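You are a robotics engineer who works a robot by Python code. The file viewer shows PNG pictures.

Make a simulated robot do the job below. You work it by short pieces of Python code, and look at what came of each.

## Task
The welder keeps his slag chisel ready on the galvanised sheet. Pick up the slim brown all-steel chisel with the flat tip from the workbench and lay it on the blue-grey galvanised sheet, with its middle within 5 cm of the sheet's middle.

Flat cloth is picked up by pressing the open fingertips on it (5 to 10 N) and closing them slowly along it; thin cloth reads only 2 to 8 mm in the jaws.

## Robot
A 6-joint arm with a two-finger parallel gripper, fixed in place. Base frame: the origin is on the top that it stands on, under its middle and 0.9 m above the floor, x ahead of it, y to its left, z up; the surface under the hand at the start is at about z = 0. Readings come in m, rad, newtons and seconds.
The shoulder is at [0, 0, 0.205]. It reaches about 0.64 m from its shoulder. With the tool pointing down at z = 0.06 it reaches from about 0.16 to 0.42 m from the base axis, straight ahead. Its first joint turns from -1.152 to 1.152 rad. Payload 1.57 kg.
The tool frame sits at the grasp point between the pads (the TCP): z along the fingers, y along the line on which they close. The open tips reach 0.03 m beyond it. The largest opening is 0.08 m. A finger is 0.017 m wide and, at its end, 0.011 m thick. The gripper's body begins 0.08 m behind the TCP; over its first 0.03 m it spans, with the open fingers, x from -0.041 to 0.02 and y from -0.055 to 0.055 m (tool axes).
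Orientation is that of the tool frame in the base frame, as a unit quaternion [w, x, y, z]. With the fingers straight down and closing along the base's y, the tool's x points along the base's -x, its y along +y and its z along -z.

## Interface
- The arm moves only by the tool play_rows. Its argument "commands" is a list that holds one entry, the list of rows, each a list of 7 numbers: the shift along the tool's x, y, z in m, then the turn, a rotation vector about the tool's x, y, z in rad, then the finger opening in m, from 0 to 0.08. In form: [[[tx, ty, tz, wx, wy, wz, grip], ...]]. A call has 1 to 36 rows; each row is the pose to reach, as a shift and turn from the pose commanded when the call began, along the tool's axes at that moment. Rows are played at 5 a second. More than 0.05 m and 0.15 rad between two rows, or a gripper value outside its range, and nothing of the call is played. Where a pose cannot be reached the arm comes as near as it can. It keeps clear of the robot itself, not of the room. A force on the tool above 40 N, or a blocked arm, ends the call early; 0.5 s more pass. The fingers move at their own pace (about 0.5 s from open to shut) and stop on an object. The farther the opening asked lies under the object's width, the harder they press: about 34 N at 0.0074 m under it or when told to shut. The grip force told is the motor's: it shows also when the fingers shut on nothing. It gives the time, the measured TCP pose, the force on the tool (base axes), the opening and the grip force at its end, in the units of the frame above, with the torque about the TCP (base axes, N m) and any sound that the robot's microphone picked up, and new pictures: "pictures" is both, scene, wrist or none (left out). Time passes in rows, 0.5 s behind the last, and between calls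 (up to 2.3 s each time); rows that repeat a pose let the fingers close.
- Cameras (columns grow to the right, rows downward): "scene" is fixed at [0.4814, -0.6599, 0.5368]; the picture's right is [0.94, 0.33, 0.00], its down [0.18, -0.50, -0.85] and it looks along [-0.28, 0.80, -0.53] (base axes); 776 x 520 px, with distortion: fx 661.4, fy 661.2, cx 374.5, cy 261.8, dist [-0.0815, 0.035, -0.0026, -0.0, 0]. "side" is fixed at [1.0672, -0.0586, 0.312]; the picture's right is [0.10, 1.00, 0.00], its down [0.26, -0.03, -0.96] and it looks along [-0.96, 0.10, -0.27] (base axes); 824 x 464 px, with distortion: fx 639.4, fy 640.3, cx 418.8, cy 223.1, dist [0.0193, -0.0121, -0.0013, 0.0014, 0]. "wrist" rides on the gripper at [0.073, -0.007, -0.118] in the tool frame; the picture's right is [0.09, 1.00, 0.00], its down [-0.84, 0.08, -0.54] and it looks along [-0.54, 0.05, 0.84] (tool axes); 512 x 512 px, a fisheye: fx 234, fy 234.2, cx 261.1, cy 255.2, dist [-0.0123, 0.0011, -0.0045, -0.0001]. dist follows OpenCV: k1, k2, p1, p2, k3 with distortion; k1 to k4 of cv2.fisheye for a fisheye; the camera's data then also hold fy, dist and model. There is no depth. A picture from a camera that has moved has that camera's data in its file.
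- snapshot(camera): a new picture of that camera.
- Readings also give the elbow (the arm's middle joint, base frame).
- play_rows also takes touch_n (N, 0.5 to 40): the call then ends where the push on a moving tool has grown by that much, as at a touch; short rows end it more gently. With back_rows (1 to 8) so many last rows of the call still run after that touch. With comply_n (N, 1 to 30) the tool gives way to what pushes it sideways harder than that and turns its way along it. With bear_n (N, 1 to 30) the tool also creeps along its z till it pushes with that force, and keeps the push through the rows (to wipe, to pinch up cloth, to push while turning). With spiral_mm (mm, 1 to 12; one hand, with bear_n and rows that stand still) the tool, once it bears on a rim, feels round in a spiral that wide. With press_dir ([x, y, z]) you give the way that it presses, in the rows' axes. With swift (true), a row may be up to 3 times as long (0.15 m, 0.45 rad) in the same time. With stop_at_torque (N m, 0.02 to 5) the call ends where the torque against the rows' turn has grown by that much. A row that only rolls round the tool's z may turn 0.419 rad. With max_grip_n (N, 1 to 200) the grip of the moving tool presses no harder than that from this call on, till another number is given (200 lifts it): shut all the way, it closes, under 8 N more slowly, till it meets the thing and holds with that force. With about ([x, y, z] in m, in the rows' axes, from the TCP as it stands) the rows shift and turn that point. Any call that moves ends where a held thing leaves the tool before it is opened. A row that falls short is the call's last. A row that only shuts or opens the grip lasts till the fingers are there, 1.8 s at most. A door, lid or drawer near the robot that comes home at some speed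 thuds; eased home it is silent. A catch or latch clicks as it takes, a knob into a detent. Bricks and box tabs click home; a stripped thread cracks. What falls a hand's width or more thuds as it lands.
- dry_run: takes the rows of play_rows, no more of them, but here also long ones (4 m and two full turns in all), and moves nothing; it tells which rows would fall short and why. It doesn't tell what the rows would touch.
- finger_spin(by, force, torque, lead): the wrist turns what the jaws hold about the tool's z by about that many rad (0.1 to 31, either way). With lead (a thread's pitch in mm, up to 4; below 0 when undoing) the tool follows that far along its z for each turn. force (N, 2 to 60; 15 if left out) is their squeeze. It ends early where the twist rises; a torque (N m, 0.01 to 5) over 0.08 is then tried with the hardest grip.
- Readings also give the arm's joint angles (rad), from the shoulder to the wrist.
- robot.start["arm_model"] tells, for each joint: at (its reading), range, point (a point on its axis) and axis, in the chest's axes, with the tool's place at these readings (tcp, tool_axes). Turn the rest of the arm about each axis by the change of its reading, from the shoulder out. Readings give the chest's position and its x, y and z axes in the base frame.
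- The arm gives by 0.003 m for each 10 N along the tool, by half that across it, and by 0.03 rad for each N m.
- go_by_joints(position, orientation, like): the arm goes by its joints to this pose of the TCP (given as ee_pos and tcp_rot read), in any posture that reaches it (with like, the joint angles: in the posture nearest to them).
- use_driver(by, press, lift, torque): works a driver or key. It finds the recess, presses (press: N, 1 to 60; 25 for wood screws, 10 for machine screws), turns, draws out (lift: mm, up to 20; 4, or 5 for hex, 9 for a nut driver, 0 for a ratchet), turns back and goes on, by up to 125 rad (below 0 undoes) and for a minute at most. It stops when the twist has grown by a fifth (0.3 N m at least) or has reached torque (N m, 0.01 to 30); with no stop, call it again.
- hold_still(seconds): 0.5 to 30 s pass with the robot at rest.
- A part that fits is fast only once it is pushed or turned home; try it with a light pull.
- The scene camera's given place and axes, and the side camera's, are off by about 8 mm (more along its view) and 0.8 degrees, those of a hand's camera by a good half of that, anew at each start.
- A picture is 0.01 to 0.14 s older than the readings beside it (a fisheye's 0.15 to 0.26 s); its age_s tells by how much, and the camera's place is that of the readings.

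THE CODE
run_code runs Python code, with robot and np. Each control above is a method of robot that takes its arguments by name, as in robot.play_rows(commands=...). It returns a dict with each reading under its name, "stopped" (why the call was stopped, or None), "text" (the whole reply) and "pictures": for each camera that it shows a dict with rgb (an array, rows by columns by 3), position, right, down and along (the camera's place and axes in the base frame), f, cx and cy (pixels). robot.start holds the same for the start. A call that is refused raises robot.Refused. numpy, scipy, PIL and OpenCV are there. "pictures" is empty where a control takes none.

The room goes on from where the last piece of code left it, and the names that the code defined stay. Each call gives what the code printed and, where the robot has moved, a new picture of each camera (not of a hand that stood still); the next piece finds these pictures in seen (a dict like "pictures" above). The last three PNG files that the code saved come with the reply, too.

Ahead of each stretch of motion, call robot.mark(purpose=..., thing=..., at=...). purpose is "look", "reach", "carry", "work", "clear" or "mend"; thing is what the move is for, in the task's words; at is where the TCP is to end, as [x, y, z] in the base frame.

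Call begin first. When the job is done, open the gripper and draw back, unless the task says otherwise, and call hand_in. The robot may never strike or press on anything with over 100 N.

Request:
begin()

```text
The code runs in /workdir/runs/start0.
clock: 0.0
ee_pos: [0.2715, 0.072, 0.2233]
tcp_rot: [0.001, -0.001, 1.0, 0.0]
force: [-0.8, -0.1, 0.3]
ft_torque: [0.01, -0.02, -0.01]
opening: 0.08
gripper_force: 0.1
joint angles: [-0.401, 0.271, 0.0, 1.319, 0.0, 1.55, 0.4]
elbow: [0.076, 0.0301, 0.4151]
chest position: [-0.0008, 0.0007, 0.2053]
chest axes: [[1.0, 0.0, 0.0], [0.0, 1.0, 0.0], [0.0, 0.0, 1.0]]
at 0 s; pictures: scene, wrist, side
```

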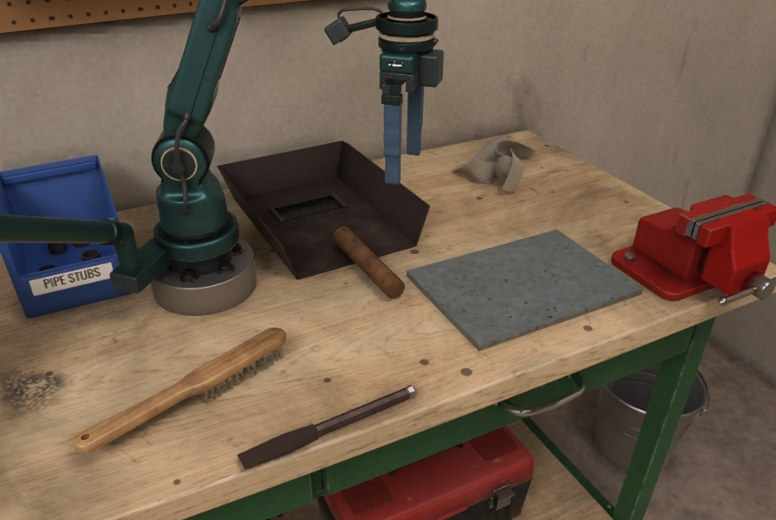

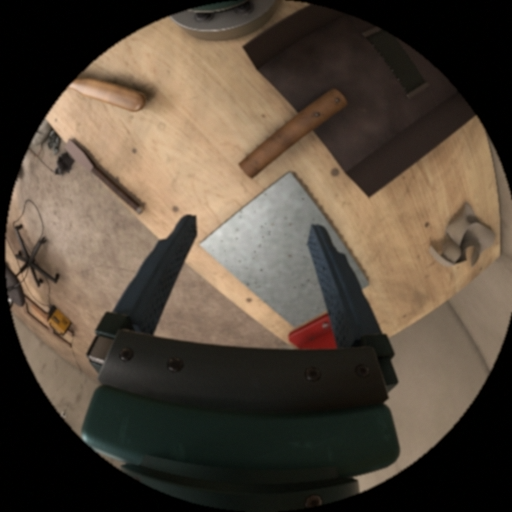

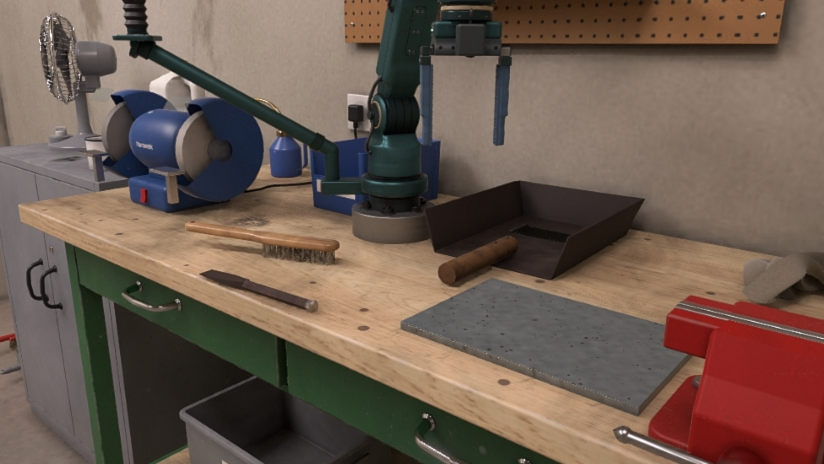

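```python
import cv2, json
from PIL import Image
st=robot.start
print(st.keys())
for k,v in st.items():
    if k!='pictures': print(k, v)
for c,p in st['pictures'].items():
    print(c,{k:v for k,v in p.items() if k!='rgb'})
P0=st['pictures']
def crop(p,box,s,name):
    im=Image.fromarray(np.asarray(p['rgb']).astype(np.uint8)).crop(box)
    im=im.resize((im.width*s,im.height*s),Image.BICUBIC); im.save(name)
crop(P0['scene'],(220,365,440,485),5,'a.png')
crop(P0['side'],(185,250,335,330),7,'b.png')
crop(P0['wrist'],(45,115,175,235),7,'c.png')
```

```text
dict_keys(['stopped', 'text', 'clock', 'ee_pos', 'tcp_rot', 'force', 'ft_torque', 'opening', 'gripper_force', 'joint angles', 'elbow', 'chest position', 'chest axes', 'pictures', 'arm_model'])
stopped None
text clock: 0.0
ee_pos: [0.2715, 0.072, 0.2233]
tcp_rot: [0.001, -0.001, 1.0, 0.0]
force: [-0.8, -0.1, 0.3]
ft_torque: [0.01, -0.02, -0.01]
opening: 0.08
gripper_force: 0.1
joint angles: [-0.401, 0.271, 0.0, 1.319, 0.0, 1.55, 0.4]
elbow: [0.076, 0.0301, 0.4151]
chest position: [-0.0008, 0.0007, 0.2053]
chest axes: [[1.0, 0.0, 0.0], [0.0, 1.0, 0.0], [0.0, 0.0, 1.0]]
clock 0.0
ee_pos [0.2715, 0.072, 0.2233]
tcp_rot [0.001, -0.001, 1.0, 0.0]
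force [-0.8, -0.1, 0.3]
ft_torque [0.01, -0.02, -0.01]
opening 0.08
gripper_force 0.1
joint angles [-0.401, 0.271, 0.0, 1.319, 0.0, 1.55, 0.4]
elbow [0.076, 0.0301, 0.4151]
chest position [-0.0008, 0.0007, 0.2053]
chest axes [[1.0, 0.0, 0.0], [0.0, 1.0, 0.0], [0.0, 0.0, 1.0]]
arm_model {'at': [-0.4023, 0.2707, 0.0, 1.31999, -0.00052, 1.54985, 0.4002], 'range': [[-1.11701, 1.11701], [-1.46608, 2.05949], [0.0, 0.0], [0.03491, 2.56563], [-2.86234, 2.86234], [-2.00713, 2.00713], [-3.00197, 3.00197]], 'point': [[0.0, 0.0, -0.105], [0.0, 0.0, 0.0], [0.0167, 0.0071, 0.0656], [0.0766, 0.0326, 0.2123], [0.1339, 0.057, 0.2345], [0.2706, 0.0712, 0.2319], [0.2707, 0.0712, 0.1729]], 'axis': [[0.0, 0.0, -1.0], [-0.3915, 0.9202, 0.0], [0.0, 0.0, 0.0], [-0.3915, 0.9202, 0.0], [0.92, 0.3914, -0.0199], [-0.3915, 0.9202, -0.0005], [0.0012, 0.0, -1.0]], 'slides': [False, False, False, False, False, False, False], 'tcp': [0.2709, 0.0712, 0.0179], 'tool_axes': [[-1.0, -0.002, -0.0012], [-0.002, 1.0, 0.0], [0.0012, 0.0, -1.0]]}
scene {'position': array([ 0.4814, -0.6599,  0.5368]), 'right': array([0.9437, 0.3309, 0.    ]), 'down': array([ 0.1757, -0.501 , -0.8474]), 'along': array([-0.2804,  0.7997, -0.5309]), 'f': 661.4, 'cx': 374.5, 'cy': 261.8, 'fy': 661.2, 'dist': array([-0.0815,  0.035 , -0.0026, -0.    ,  0.    ]), 'model': 'radial', 'age_s': 0.104}
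wrist {'position': array([0.1985, 0.0625, 0.3417]), 'right': array([-9.480e-02,  9.955e-01, -9.000e-04]), 'down': array([0.8367, 0.0802, 0.5417]), 'along': array([ 0.5393,  0.0506, -0.8405]), 'f': 234.0, 'cx': 261.1, 'cy': 255.2, 'fy': 234.2, 'dist': array([-0.0123,  0.0011, -0.0045, -0.0001]), 'model': 'fisheye', 'age_s': 0.173}
side {'position': array([ 1.0672, -0.0586,  0.312 ]), 'right': array([0.0992, 0.9951, 0.    ]), 'down': array([ 0.2638, -0.0263, -0.9642]), 'along': array([-0.9595,  0.0957, -0.2651]), 'f': 639.4, 'cx': 418.8, 'cy': 223.1, 'fy': 640.3, 'dist': array([ 0.0193, -0.0121, -0.0013,  0.0014,  0.    ]), 'model': 'radial', 'age_s': 0.115}
at 0 s; pictures: a.png, b.png, c.png
```

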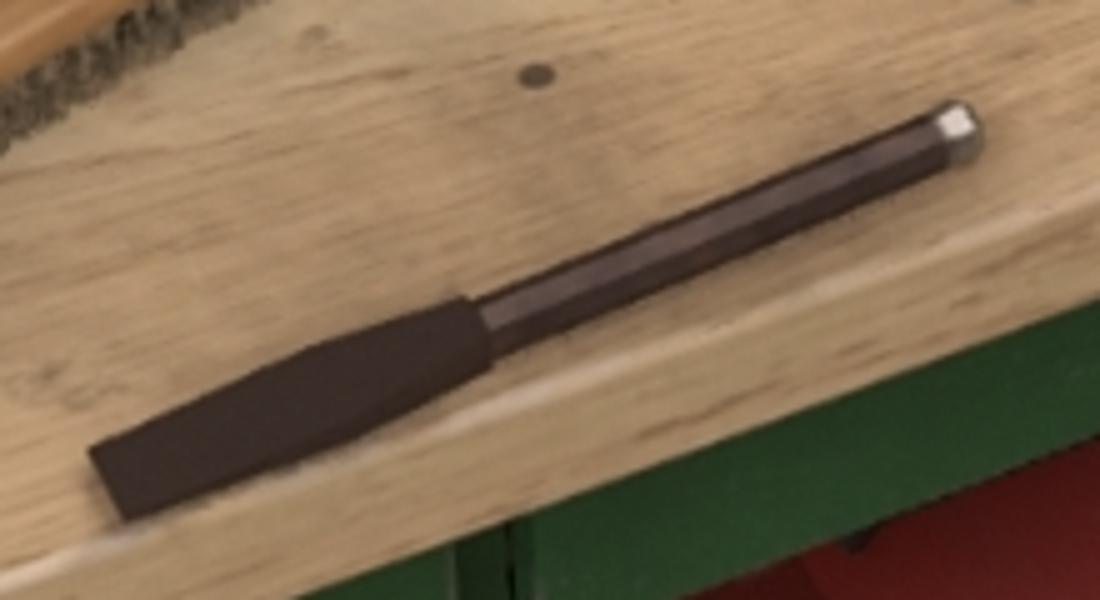

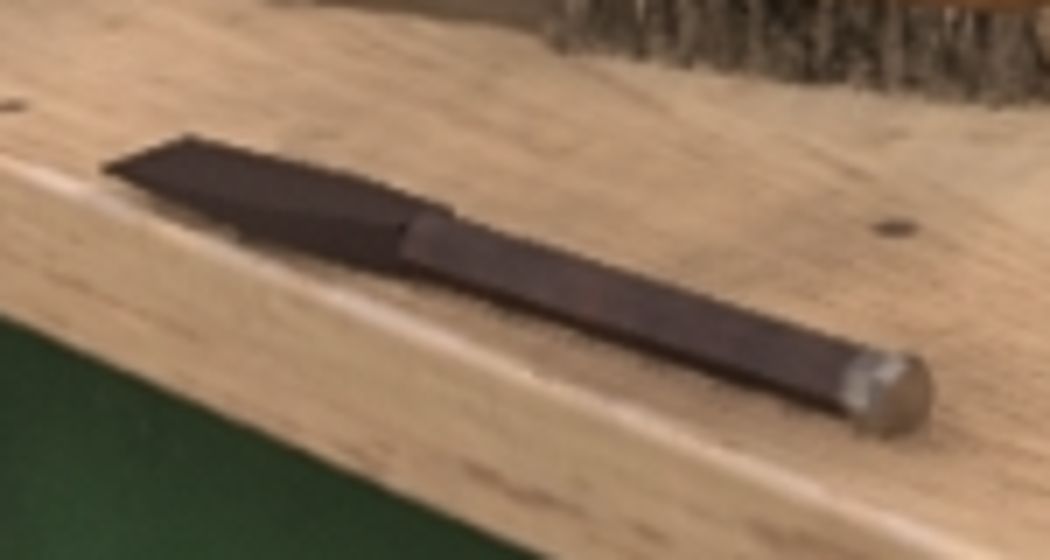

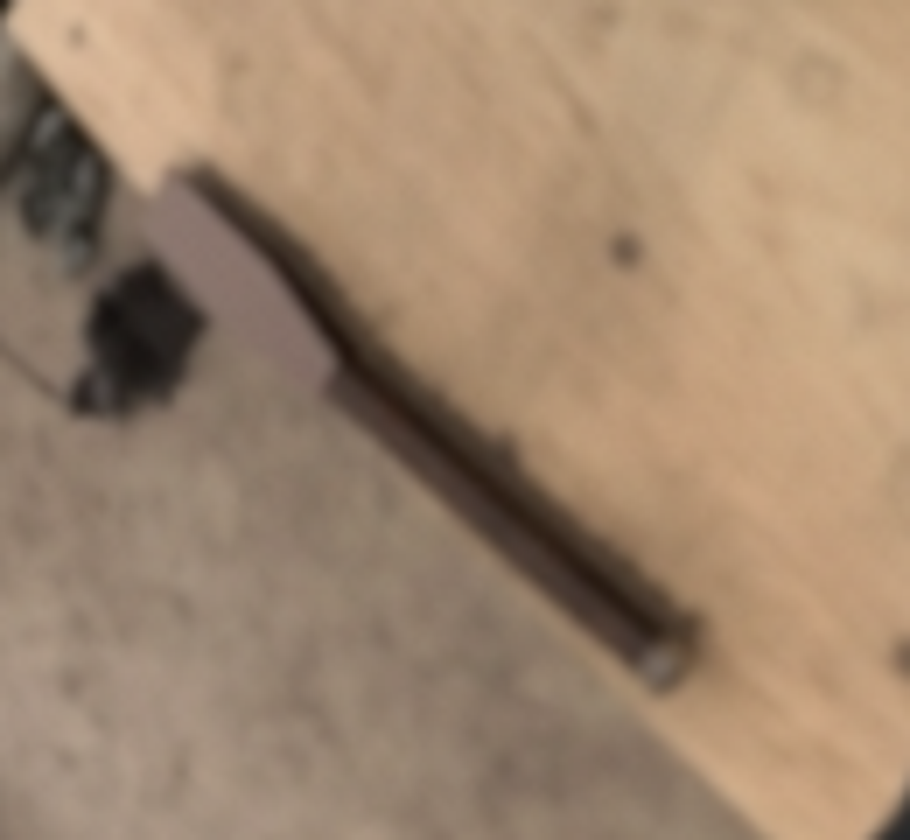

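```python
from scipy.spatial.transform import Rotation as R
def Kof(p): return np.array([[p['f'],0,p['cx']],[0,p['fy'],p['cy']],[0,0,1.]])
def Rof(p):
    M=np.array([p['right'],p['down'],p['along']]).T
    u,_,vt=np.linalg.svd(M); return u@vt
def ray(p,uv):
    a=np.array(uv,float).reshape(1,1,2)
    if p['model']=='fisheye': n=cv2.fisheye.undistortPoints(a,Kof(p),np.array(p['dist'],float))
    else: n=cv2.undistortPoints(a,Kof(p),np.array(p['dist'],float))
    d=Rof(p)@np.array([*n.ravel(),1]); return d/np.linalg.norm(d)
def onz(p,uv,z=0):
    d=ray(p,uv); o=np.array(p['position']); return o+d*(z-o[2])/d[2]
def proj(p,X):
    c=(np.atleast_2d(X)-p['position'])@Rof(p)
    if p['model']=='fisheye': uv,_=cv2.fisheye.projectPoints(c.reshape(-1,1,3),np.zeros(3),np.zeros(3),Kof(p),np.array(p['dist'],float))
    else: uv,_=cv2.projectPoints(c,np.zeros(3),np.zeros(3),Kof(p),np.array(p['dist'],float))
    return uv.reshape(-1,2)
def tri(obs):
    A=np.zeros((3,3));b=np.zeros(3)
    for p,uv in obs:
        d=ray(p,uv);M=np.eye(3)-np.outer(d,d);A+=M;b+=M@p['position']
    X=np.linalg.solve(A,b); return X,[np.round(proj(p,X)[0]-uv,1) for p,uv in obs]
np.set_printoptions(precision=4,suppress=True)
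crop(P0['scene'],(310,140,660,400),4,'a.png')
crop(P0['side'],(290,260,700,430),4,'b.png')
crop(P0['wrist'],(120,130,400,340),5,'c.png')
```

```text
at 0 s; pictures: a.png, b.png, c.png
```

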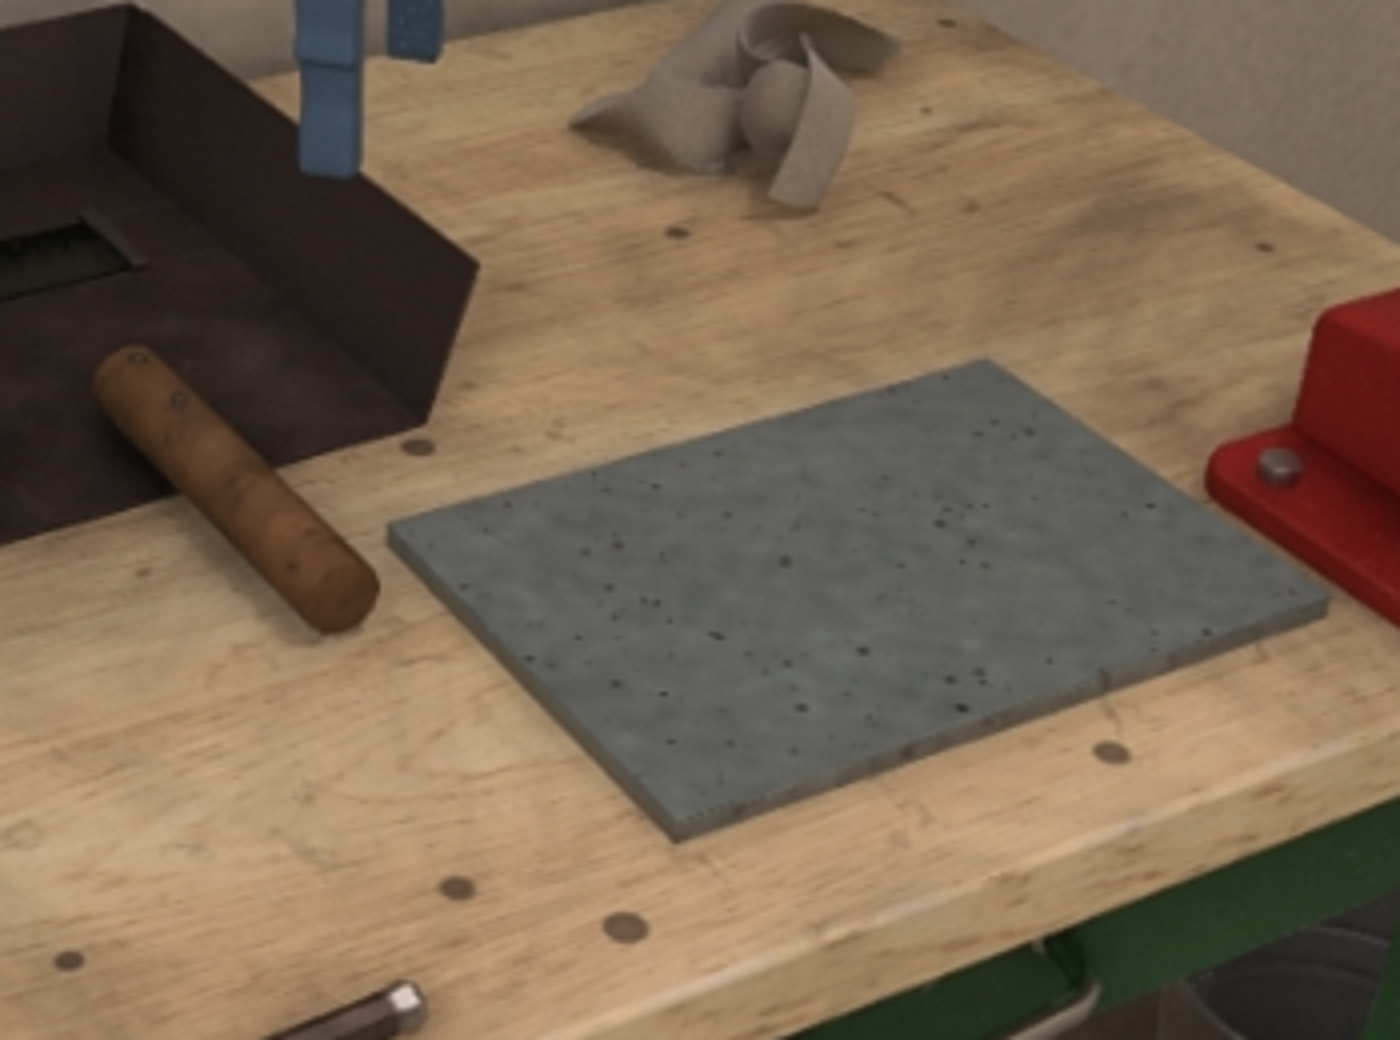

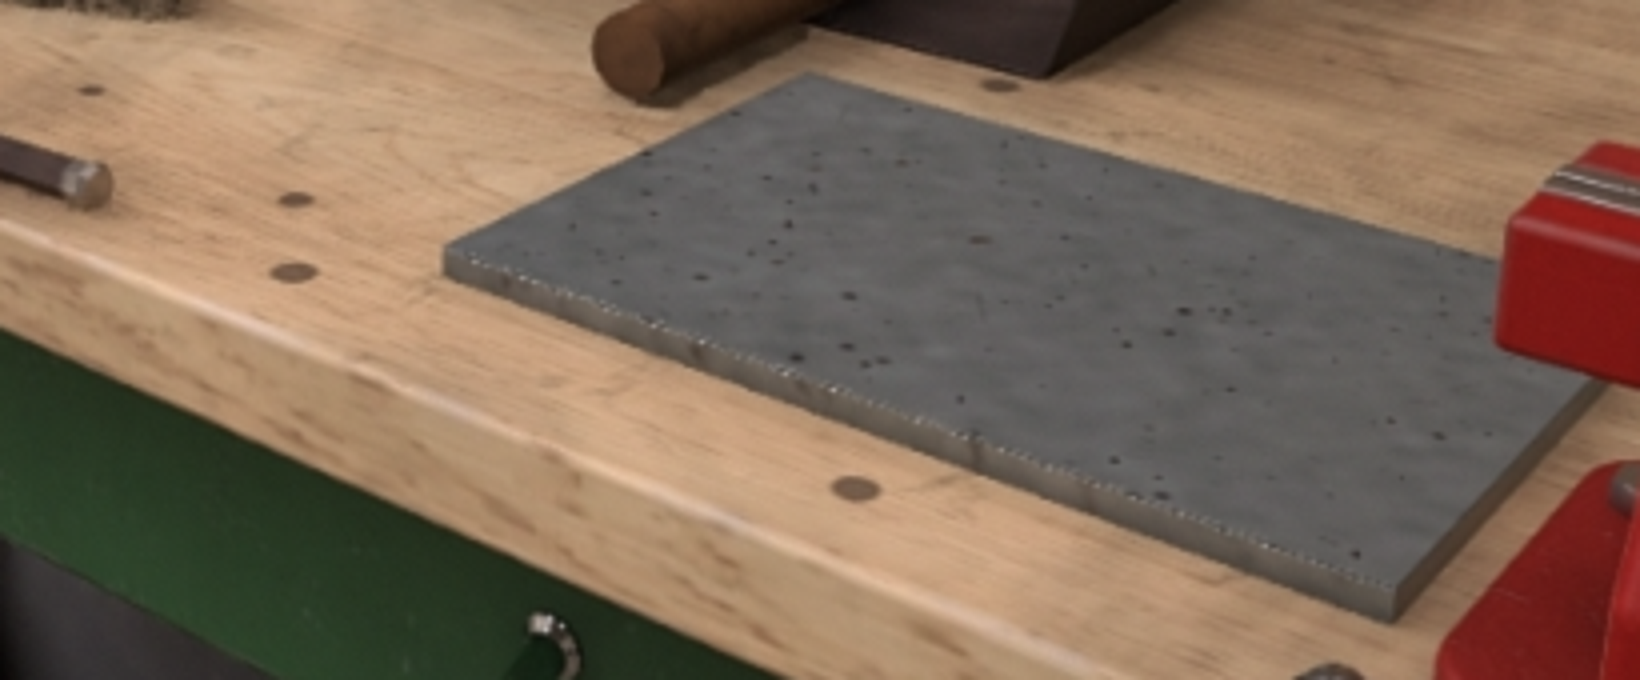

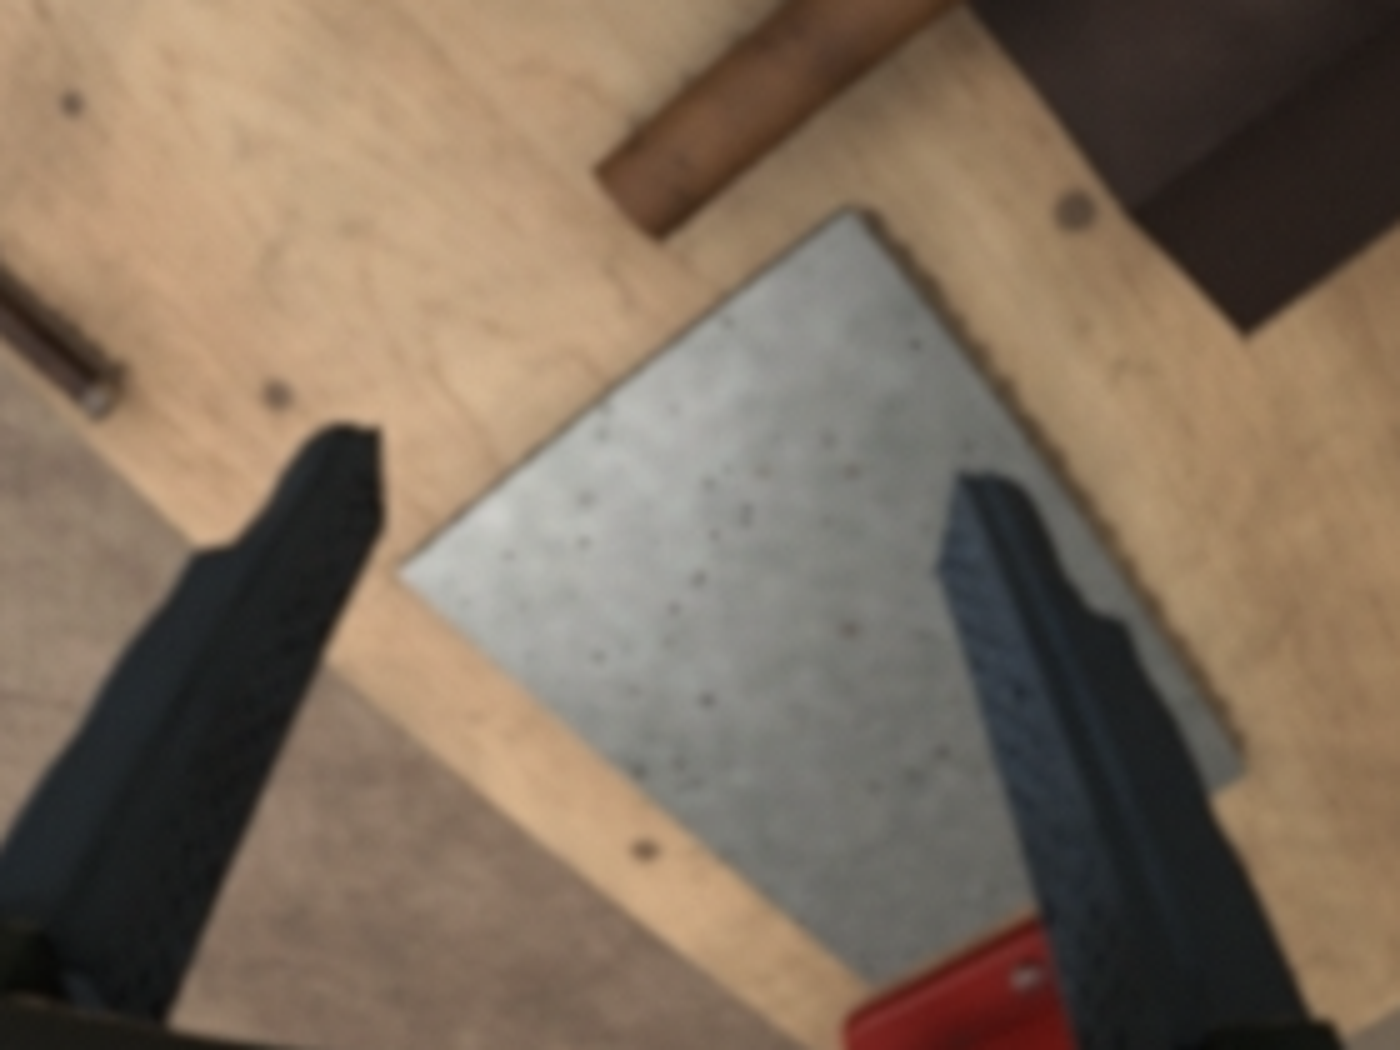

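```python
from scipy.optimize import least_squares
def px(o,s): return lambda u,v:(o[0]+u/s-0.5,o[1]+v/s-0.5)
A=px((310,140),4);B=px((290,260),4);C=px((120,130),5)
A1=px((220,365),5);B1=px((185,250),7);C1=px((45,115),7)
pts={
'k1':dict(scene=A(69,960),side=B(91,90),wrist=C(71,102)),
'k2':dict(scene=A(457,887),side=B(296,199),wrist=C(277,395)),
'k3':dict(scene=A(626,927),side=B(294,271)),
'k4':dict(scene=A(1111,751),side=B(856,488),wrist=C(645,850)),
'k5':dict(scene=A(418,447),side=B(1000,85),wrist=C(1075,209)),
'pan':dict(scene=A(428,423),side=B(1046,78),wrist=C(1246,337)),
's1':dict(scene=A(388,523),side=B(808,72),wrist=C(853,207)),
's2':dict(scene=A(678,824),side=B(444,248),wrist=C(398,574)),
's3':dict(scene=A(1329,598),side=B(1394,586)),
's4':dict(scene=A(986,358),wrist=C(1247,770)),
'sp1':dict(scene=A(784,561),side=B(980,239),wrist=C(850,629)),
'sp2':dict(scene=A(863,651),side=B(850,296),wrist=C(707,699)),
'sp3':dict(scene=A(802,707),side=B(701,277),wrist=C(599,657)),
'tipA':dict(scene=A1(88,450),side=B1(188,134),wrist=C1(182,170)),
'tipB':dict(scene=A1(127,520),side=B1(100,168),wrist=C1(141,222)),
'head':dict(scene=A1(961,132),side=B1(886,392),wrist=C1(659,664)),
}
for k,o in pts.items():
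    X,e=tri([(P0[c],np.array(uv)) for c,uv in o.items()])
    print(k,X,e,[onz(P0[c],uv)[:2] for c,uv in o.items()])
crop(P0['scene'],(360,80,450,200),8,'a.png')
crop(P0['side'],(400,30,530,160),8,'b.png')
```

```text
k1 [ 0.2381 -0.126   0.0065] [array([2.8, 0.3]), array([-3.2, -1.8]), array([ 2.3, -1.9])] [array([ 0.2317, -0.1202]), array([ 0.228 , -0.1226]), array([ 0.2417, -0.1341])]
k2 [ 0.3365 -0.0579  0.0061] [array([1.9, 1.1]), array([-3.4, -2.6]), array([ 2.8, -1.1])] [array([ 0.332 , -0.0498]), array([ 0.3304, -0.0538]), array([ 0.3411, -0.0653])]
k3 [ 0.3863 -0.0548  0.0023] [array([0.1, 0.7]), array([ 0.4, -0.7])] [array([ 0.3855, -0.0509]), array([ 0.3831, -0.0553])]
k4 [0.5214 0.0739 0.0046] [array([1.4, 3.3]), array([-4.2, -3.9]), array([3. , 0.3])] [array([0.5195, 0.087 ]), array([0.5211, 0.0782]), array([0.5255, 0.0679])]
k5 [0.2545 0.1846 0.0037] [array([2.8, 3.3]), array([-3.9, -2.3]), array([ 4.5, -0.6])] [array([0.2461, 0.1986]), array([0.2541, 0.1904]), array([0.2574, 0.179 ])]
pan [0.2643 0.2135 0.0139] [array([11.7, -4.2]), array([ 7.6, -5.7]), array([-11.6, -15.2])] [array([0.2446, 0.2176]), array([0.2489, 0.2083]), array([0.2884, 0.2472])]
s1 [0.2624 0.1155 0.0139] [array([2.4, 2.7]), array([-3.8, -2.3]), array([ 4.3, -0.7])] [array([0.251, 0.142]), array([0.2348, 0.1271]), array([0.267 , 0.1115])]
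s2 [ 0.3953 -0.0169  0.0142] [array([1.7, 1.4]), array([-3.8, -2.7]), array([ 3. , -0.7])] [array([0.3903, 0.0028]), array([ 0.3714, -0.011 ]), array([ 0.4057, -0.0258])]
s3 [0.587  0.1842 0.0101] [array([0.2, 2.1]), array([ 1.6, -3. ])] [array([0.5888, 0.2061]), array([0.5756, 0.1887])]
s4 [0.4499 0.296  0.024 ] [array([-1.2,  1.3]), array([0.6, 1.3])] [array([0.45 , 0.346]), array([0.4656, 0.3108])]
sp1 [0.403  0.1359 0.0145] [array([2.4, 3.2]), array([-4.4, -3.2]), array([ 3.9, -0.2])] [array([0.3961, 0.1653]), array([0.3805, 0.1481]), array([0.4132, 0.1325])]
sp2 [0.4368 0.0907 0.0144] [array([1.8, 2.9]), array([-4.3, -3.3]), array([ 3.5, -0. ])] [array([0.4322, 0.1176]), array([0.4153, 0.1009]), array([0.448 , 0.0856])]
sp3 [0.4221 0.0523 0.015 ] [array([1.6, 2.6]), array([-4. , -3.2]), array([ 3.4, -0.2])] [array([0.4174, 0.078 ]), array([0.3987, 0.0611]), array([0.4334, 0.0458])]
tipA [ 0.1994 -0.2659  0.0132] [array([ 5.3, -1.5]), array([-2.2,  0.8]), array([-0.5, -2.7])] [array([ 0.188 , -0.2598]), array([ 0.1578, -0.2726]), array([ 0.2049, -0.278 ])]
tipB [ 0.2131 -0.2804  0.0131] [array([ 2.7, -1.5]), array([-2.7, -0.3]), array([ 0.8, -1.6])] [array([ 0.2048, -0.2736]), array([ 0.1773, -0.286 ]), array([ 0.2164, -0.2966])]
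head [ 0.3379 -0.1208  0.014 ] [array([0.6, 0.7]), array([-3.3, -2.4]), array([ 2.8, -0.5])] [array([ 0.3331, -0.1055]), array([ 0.3119, -0.1191]), array([ 0.3449, -0.1344])]
at 0 s; pictures: a.png, b.png
```

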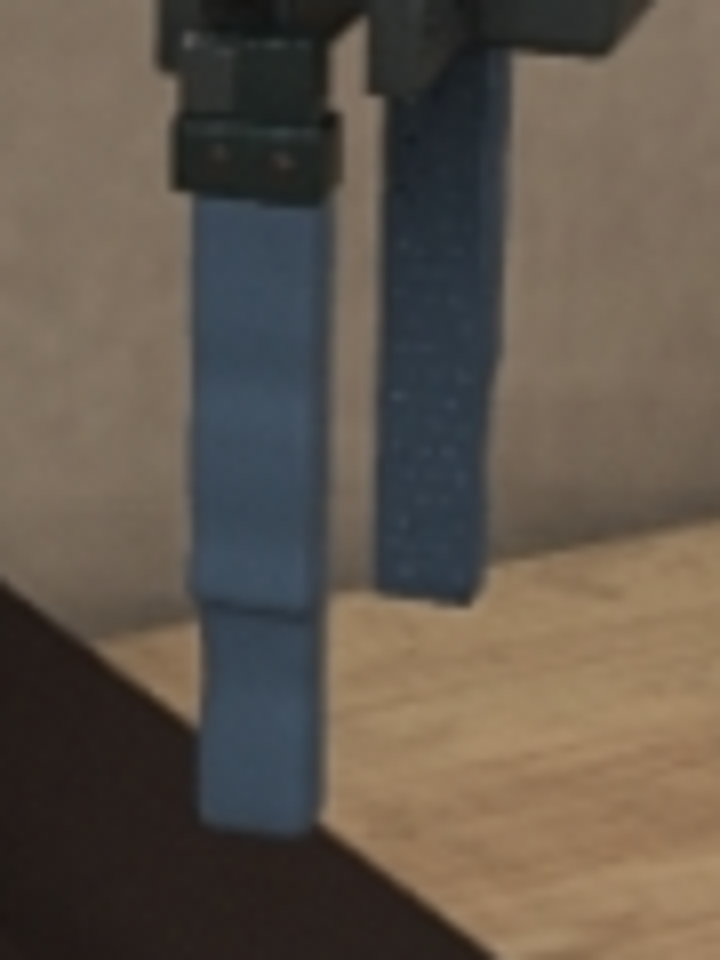

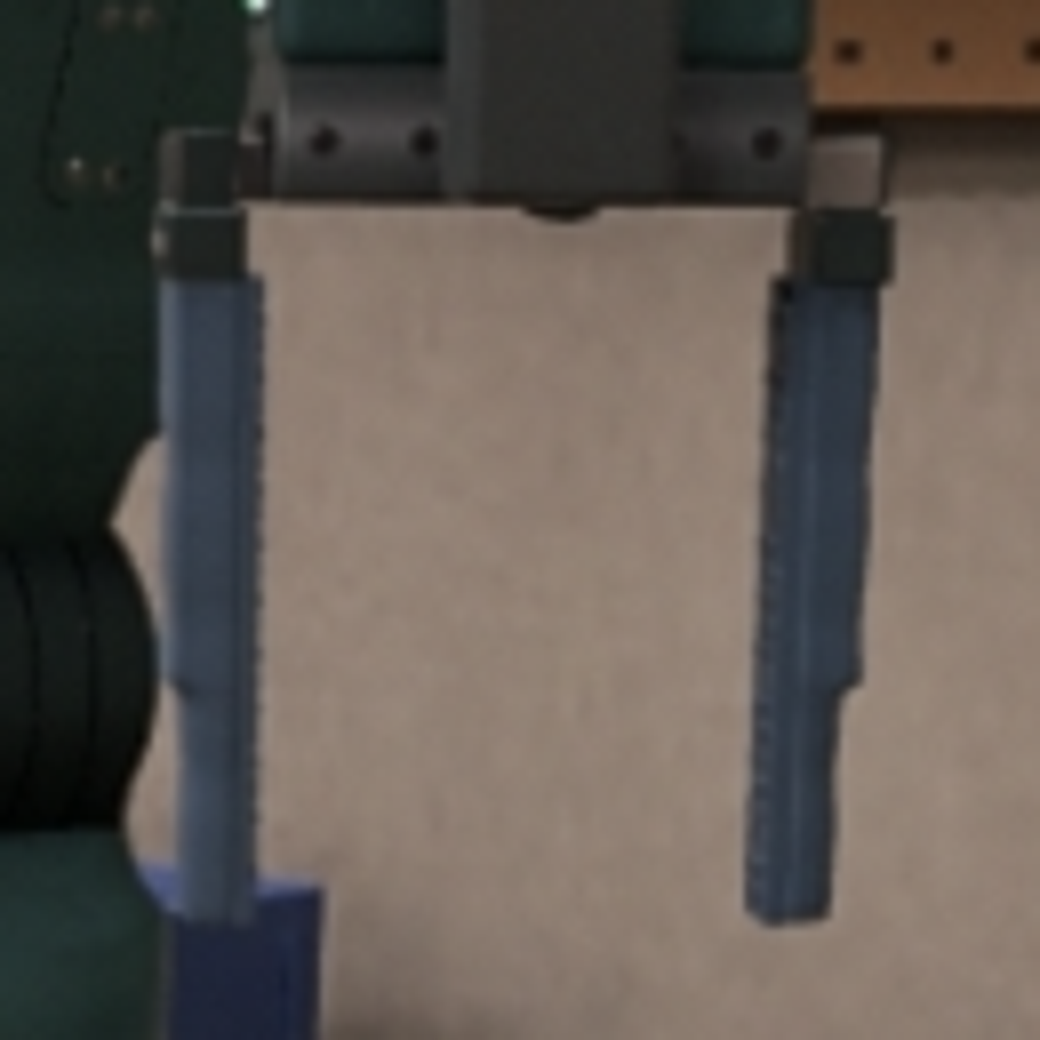

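```python
pts['pan'].pop('wrist')
A2=px((360,80),8);B2=px((400,30),8)
zt=0.1933
known=[('scene',A2(378,595),(0.263,0.112,zt)),('scene',A2(472,603),(0.280,0.112,zt)),('scene',A2(255,833),(0.2715,0.0215,zt)),
('side',B2(250,921),(0.280,0.032,zt)),('side',B2(765,925),(0.280,0.112,zt)),
('wrist',C(380,428),(0.263,0.032,zt)),('wrist',C(384,527),(0.280,0.032,zt)),('wrist',C(957,474),(0.263,0.112,zt)),('wrist',C(937,570),(0.280,0.112,zt))]
for c,uv,X in known: print(c,proj(P0[c],np.array(X))[0]-uv)
cams=['scene','side','wrist']
def adj(p,d):
    q=dict(p);M=Rof(p);q['position']=p['position']+M@d[:3];M=M@R.from_rotvec(d[3:]).as_matrix()
    q['right'],q['down'],q['along']=M.T;return q
names=list(pts)
X0=np.array([tri([(P0[c],np.array(uv)) for c,uv in pts[k].items()])[0] for k in names])
def res(x):
    Q={c:adj(P0[c],x[6*i:6*i+6]) for i,c in enumerate(cams)}
    zb,zs=x[18:20];X=x[20:].reshape(-1,3);r=[]
    for i,c in enumerate(cams):
        s=0.55 if c=='wrist' else 1
        r+=list(x[6*i:6*i+6]/(s*np.array([.005,.005,.008,.009,.009,.009])))
    for k,Xk in zip(names,X):
        for c,uv in pts[k].items(): r+=list((proj(Q[c],Xk)[0]-uv)/(0.4 if k[0]=='k' or k[:2]=='sp' else 0.9))
        if k[0]=='k': r.append((Xk[2]-zb)/0.0003)
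        if k[0]=='s': r.append((Xk[2]-zs)/0.0003)
    for c,uv,Xk in known: r+=list((proj(Q[c],np.array(Xk))[0]-uv)/1.0)
    r.append(zb/0.002)
    return np.array(r)
sol=least_squares(res,np.r_[np.zeros(18),0,0.008,X0.ravel()],x_scale=0.005)
x=sol.x;print(sol.cost,x[:18].reshape(3,6),x[18:20])
D={c:x[6*i:6*i+6] for i,c in enumerate(cams)}
Q={c:adj(P0[c],D[c]) for c in cams}
XX=dict(zip(names,x[20:].reshape(-1,3)))
for k in names: print(k,XX[k],[np.round(proj(Q[c],XX[k])[0]-uv,1) for c,uv in pts[k].items()])
tip=(XX['tipA']+XX['tipB'])/2; head=XX['head']
print('len',np.linalg.norm(tip-head),'mid',(tip+head)/2,np.degrees(np.arctan2(*(head-tip)[[1,0]])))
S=np.mean([XX[f's{i}'] for i in range(1,5)],0);print('sheet',S,np.hypot(*S[:2]),np.degrees(np.arctan2(*(XX['s3']-XX['s2'])[[1,0]])))
print('neck',onz(Q['scene'],A1(484,330),0.009), onz(Q['scene'],A1(700,210),0.009),onz(Q['scene'],A1(722,262),0.009))
print('edge',[onz(Q['scene'],A1(*uv),0) for uv in [(0,580),(500,400),(1090,188)]])
```

```text
scene [5.584  5.1026]
scene [6.4131 5.8461]
scene [6.1572 4.874 ]
side [-2.2476  1.4676]
side [-3.2437 -0.0292]
wrist [13.2949 -1.4805]
wrist [12.7155  0.1896]
wrist [10.8711 -0.5889]
wrist [10.0059  0.6758]
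19.846202324987367 [[ 0.0041  0.0025  0.0094 -0.0033  0.004   0.0041]
 [-0.0014  0.001   0.0008 -0.0013 -0.0013 -0.0114]
 [ 0.0084 -0.0005  0.0011 -0.0019  0.0014  0.0013]] [0.0012 0.0108]
k1 [ 0.2411 -0.1234  0.0011] [array([0.1, 0.1]), array([-0. , -0.1]), array([ 0. , -0.1])]
k2 [ 0.3398 -0.0552  0.0012] [array([0.1, 0.1]), array([-0., -0.]), array([ 0.1, -0.1])]
k3 [ 0.3922 -0.0564  0.0012] [array([-0. , -0.1]), array([-0. ,  0.1])]
k4 [0.5242 0.0769 0.0011] [array([-0.1,  0.2]), array([ 0.1, -0.1]), array([0. , 0.2])]
k5 [0.2571 0.1875 0.0011] [array([-0.,  0.]), array([-0., -0.]), array([0.1, 0.1])]
pan [0.2565 0.2038 0.0028] [array([-0. , -0.1]), array([-0.1,  0.1])]
s1 [0.2651 0.1186 0.0108] [array([-0.3, -0.2]), array([ 0.1, -0.2]), array([-0.2,  0.3])]
s2 [ 0.3989 -0.0143  0.0107] [array([ 0.3, -0.7]), array([-0.3, -0.5]), array([-0.3,  0.2])]
s3 [0.5912 0.1798 0.0108] [array([ 0.4, -0.8]), array([-0.3, -0. ])]
s4 [0.4578 0.312  0.0108] [array([-0.2, -0.1]), array([-0. ,  0.3])]
sp1 [0.4055 0.1392 0.0109] [array([0.1, 0.1]), array([-0. ,  0.1]), array([ 0.1, -0.2])]
sp2 [0.4397 0.0938 0.0108] [array([-0.1, -0. ]), array([-0. ,  0.1]), array([0. , 0.1])]
sp3 [0.4252 0.0554 0.0109] [array([-0.1,  0.1]), array([0.1, 0.1]), array([0., 0.])]
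tipA [ 0.2013 -0.2643  0.008 ] [array([ 0.7, -0.1]), array([0.2, 0.8]), array([-2. , -1.3])]
tipB [ 0.2164 -0.278   0.0076] [array([-0.2, -0.1]), array([0.2, 0.2]), array([-0.1,  0.4])]
head [ 0.342  -0.1182  0.009 ] [array([-0.7,  0.2]), array([-0.1, -0.2]), array([0.8, 0.9])]
len 0.202789688002131 mid [ 0.2754 -0.1947  0.0084] 48.97087408375728
sheet [0.4282 0.149  0.0108] 0.45343902592547863 45.25961081098339
neck [ 0.2644 -0.2082  0.009 ] [ 0.2953 -0.1599  0.009 ] [ 0.3052 -0.1731  0.009 ]
edge [array([ 0.1961, -0.2946,  0.    ]), array([ 0.2716, -0.2177,  0.    ]), array([ 0.3728, -0.1165,  0.    ])]
at 0 s; pictures: none, as the robot has not moved
```

```python
from scipy.spatial.transform import Slerp
from scipy.interpolate import CubicSpline
def Rq(q): return R.from_quat([q[1],q[2],q[3],q[0]])
Rdown=R.from_matrix(np.diag([-1.,1,-1]))
def ori(yaw,lean): return R.from_euler('z',yaw,degrees=True)*R.from_euler('y',-lean,degrees=True)*Rdown
cmd=[np.array(st['ee_pos']),Rq(st['tcp_rot'])]
def rows(poses,base=None):
    p0,r0=base or cmd
    return [[*map(float,r0.inv().apply(p-p0)),*map(float,(r0.inv()*r).as_rotvec()),float(g)] for p,r,g in poses]
u=(head-tip);u[2]=0;u/=np.linalg.norm(u)
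G=tip+u*0.107
lean=17
Rg=ori(49,lean);zg=Rg.apply([0,0,1]);print(zg,G)
pg=np.array([G[0],G[1],0.0012+0.0042])-0.03*zg
pre=pg-0.07*zg
Rp=ori(46,lean);zp=Rp.apply([0,0,1])
pp=np.array([S[0]+0.004,S[1]+0.004,0.0108+0.0042])-0.03*zp
print(pg,pre,pp)
r=robot.dry_run(commands=[rows([(pre,Rg,.045),(pg,Rg,.045),(pg+[0,0,.07],Rg,.0),(pp+[-0.02,-0.04,.06],Rp,0),(pp+[0,0,.03],Rp,0),(pp,Rp,0),(pp-0.1*zp,Rp,.045)])])
print(r['text'])
# the fixed mount arm beside the base
print(tri([(Q['scene'],np.array([122,232.])),(Q['side'],np.array([324,145.]))]))
for uv in [(150,52),(200,80),(250,106),(280,122)]:
    print(tri([(Q['scene'],np.array([0,228.])),(Q['side'],np.array(uv,float))]))
```

```text
[ 0.1918  0.2207 -0.9563] [ 0.2791 -0.1904  0.0078]
[ 0.2733 -0.1971  0.0341] [ 0.2599 -0.2125  0.101 ] [0.4262 0.1467 0.0437]
every row is in reach
(array([-0.0171, -0.1155,  0.1484]), [array([-0. , -0.2]), array([-0.1,  0.1])])
(array([ 0.089 , -0.3513,  0.2979]), [array([0. , 0.4]), array([ 0.1, -0.2])])
(array([ 0.0215, -0.3002,  0.2571]), [array([0. , 1.7]), array([ 0.4, -0.9])])
(array([-0.058 , -0.2394,  0.2105]), [array([0. , 1.4]), array([ 0.4, -0.7])])
(array([-0.1138, -0.1969,  0.1774]), [array([0. , 1.5]), array([ 0.4, -0.8])])
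at 0 s; pictures: scene, wrist, side
```

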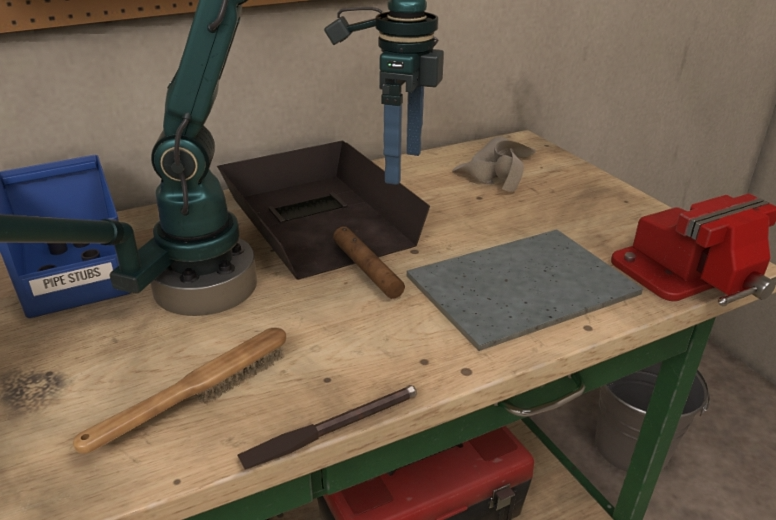

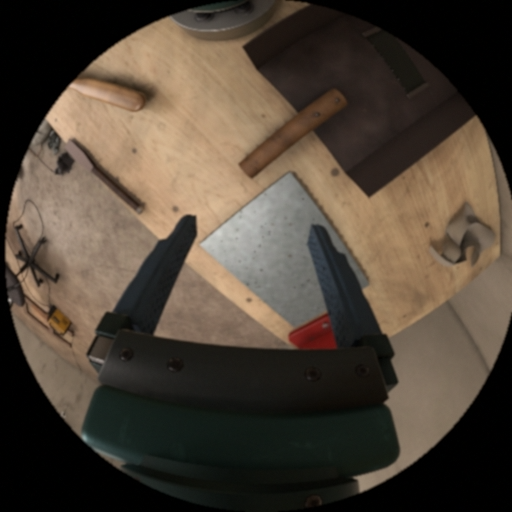

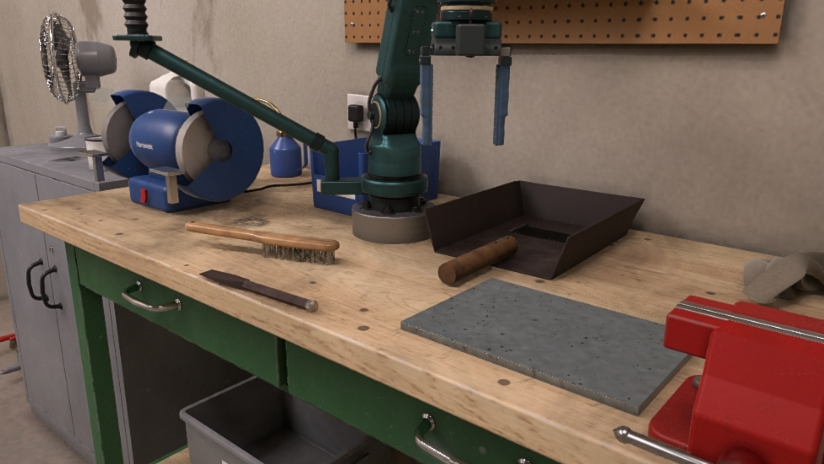

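```python
def ease(t): return t*t*(3-2*t)
def bez(P,s):
    P=[np.array(p,float) for p in P]
    while len(P)>1: P=[a*(1-s)+b*s for a,b in zip(P,P[1:])]
    return P[0]
def path(ctrl,r1,g0,g1,n):
    sl=Slerp([0,1],R.concatenate([cmd[1],r1]))
    return [(bez([cmd[0]]+ctrl,ease(i/n)),sl(ease(i/n)),g0+(g1-g0)*ease(i/n)) for i in range(1,n+1)]
def play(poses,**kw):
    r=robot.play_rows(commands=[rows(poses)],**kw)
    if r['stopped']: cmd[:]=[np.array(r['ee_pos']),Rq(r['tcp_rot'])]
    else: cmd[:]=[poses[-1][0],poses[-1][1]]
    print(r['text']);print('aim',poses[-1][0],'rot err',(Rq(r['tcp_rot'])*poses[-1][1].inv()).as_rotvec())
    return r
pre=pg-0.055*zg
robot.mark(purpose='reach',thing='chisel',at=[float(v) for v in pg])
r=play(path([pre-0.07*zg+[0.02,0.03,0],pre],Rg,0.08,0.042,14))
```

```text
clock: 3.5
ee_pos: [0.262, -0.2114, 0.0866]
tcp_rot: [0.135, -0.409, 0.9, 0.063]
force: [-0.3, -1.0, 0.6]
ft_torque: [0.04, 0.01, 0.02]
opening: 0.0408
gripper_force: 0.0
joint angles: [0.752, 0.677, 0.0, 1.351, 0.328, 1.148, -1.747]
elbow: [0.1187, -0.1092, 0.3675]
joints allow a turn about the tool's z of: [4.712, -1.222]
chest position: [-0.0008, 0.0007, 0.2053]
chest axes: [[1.0, 0.0, 0.0], [0.0, 1.0, 0.0], [0.0, 0.0, 1.0]]
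aim [ 0.2628 -0.2092  0.0867] rot err [ 0.0038  0.0006 -0.0017]
at 3 s; pictures: scene, wrist, side
```

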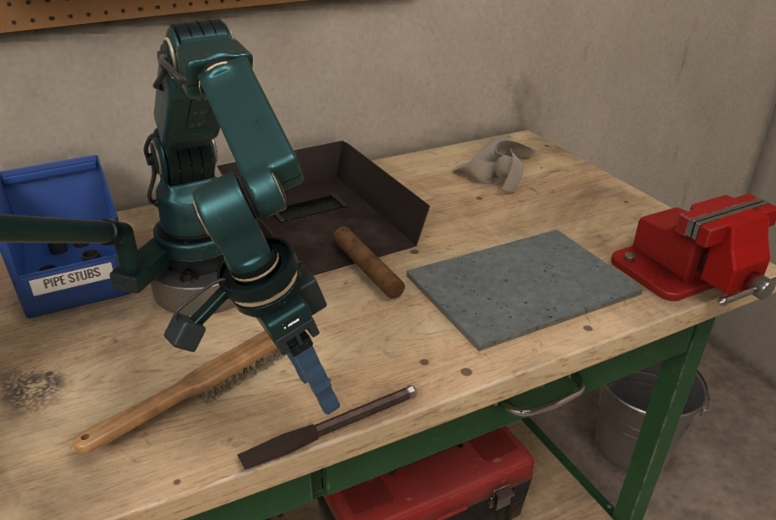

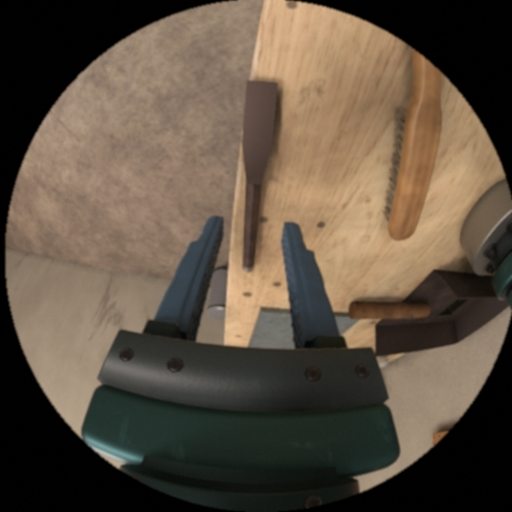

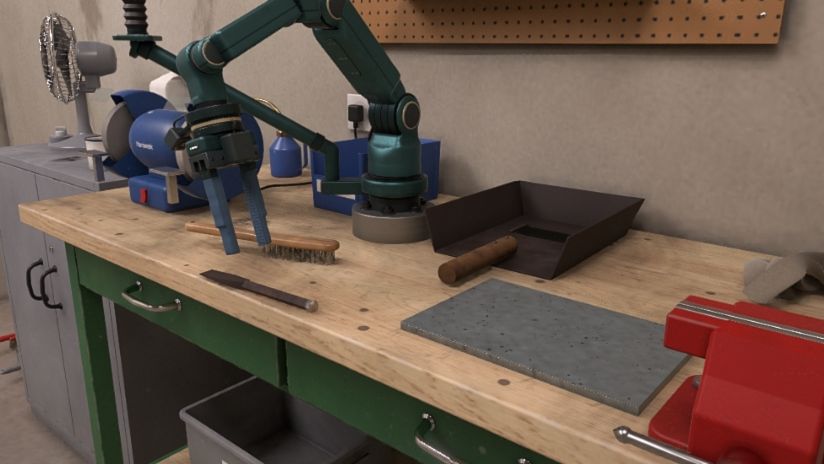

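```python
P1=seen
Q1={c:adj(P1[c],D[c]) for c in cams}
from PIL import ImageDraw
def over(q,box,s,name,X):
    im=Image.fromarray(np.asarray(q['rgb']).astype(np.uint8)).crop(box)
    im=im.resize((im.width*s,im.height*s),Image.BICUBIC);d=ImageDraw.Draw(im)
    for uv in proj(q,np.array(X)):
        a,b=(uv+0.5-box[:2])*s; d.ellipse([a-3,b-3,a+3,b+3],fill=(0,255,0))
    im.save(name)
pe=np.array(r['ee_pos']);Re=Rq(r['tcp_rot'])
ft=[pe+Re.apply([sx*0.0085,sy*r['opening']/2,0.03]) for sx in(-1,1) for sy in(-1,1)]
L=[XX[k] for k in ['tipA','tipB','head','k1','k2','k3']]+[G]+ft
print(P1['wrist']['position'], pe+Re.apply(Rq(st['tcp_rot']).inv().apply(P0['wrist']['position']-st['ee_pos'])))
over(Q1['wrist'],(180,65,340,305),5,'a.png',L)
over(Q1['scene'],(220,340,480,485),5,'b.png',L)
over(Q1['side'],(185,200,385,340),6,'c.png',L)
```

```text
[ 0.1995 -0.2958  0.1771] [ 0.2006 -0.2965  0.1784]
at 3 s; pictures: a.png, b.png, c.png
```

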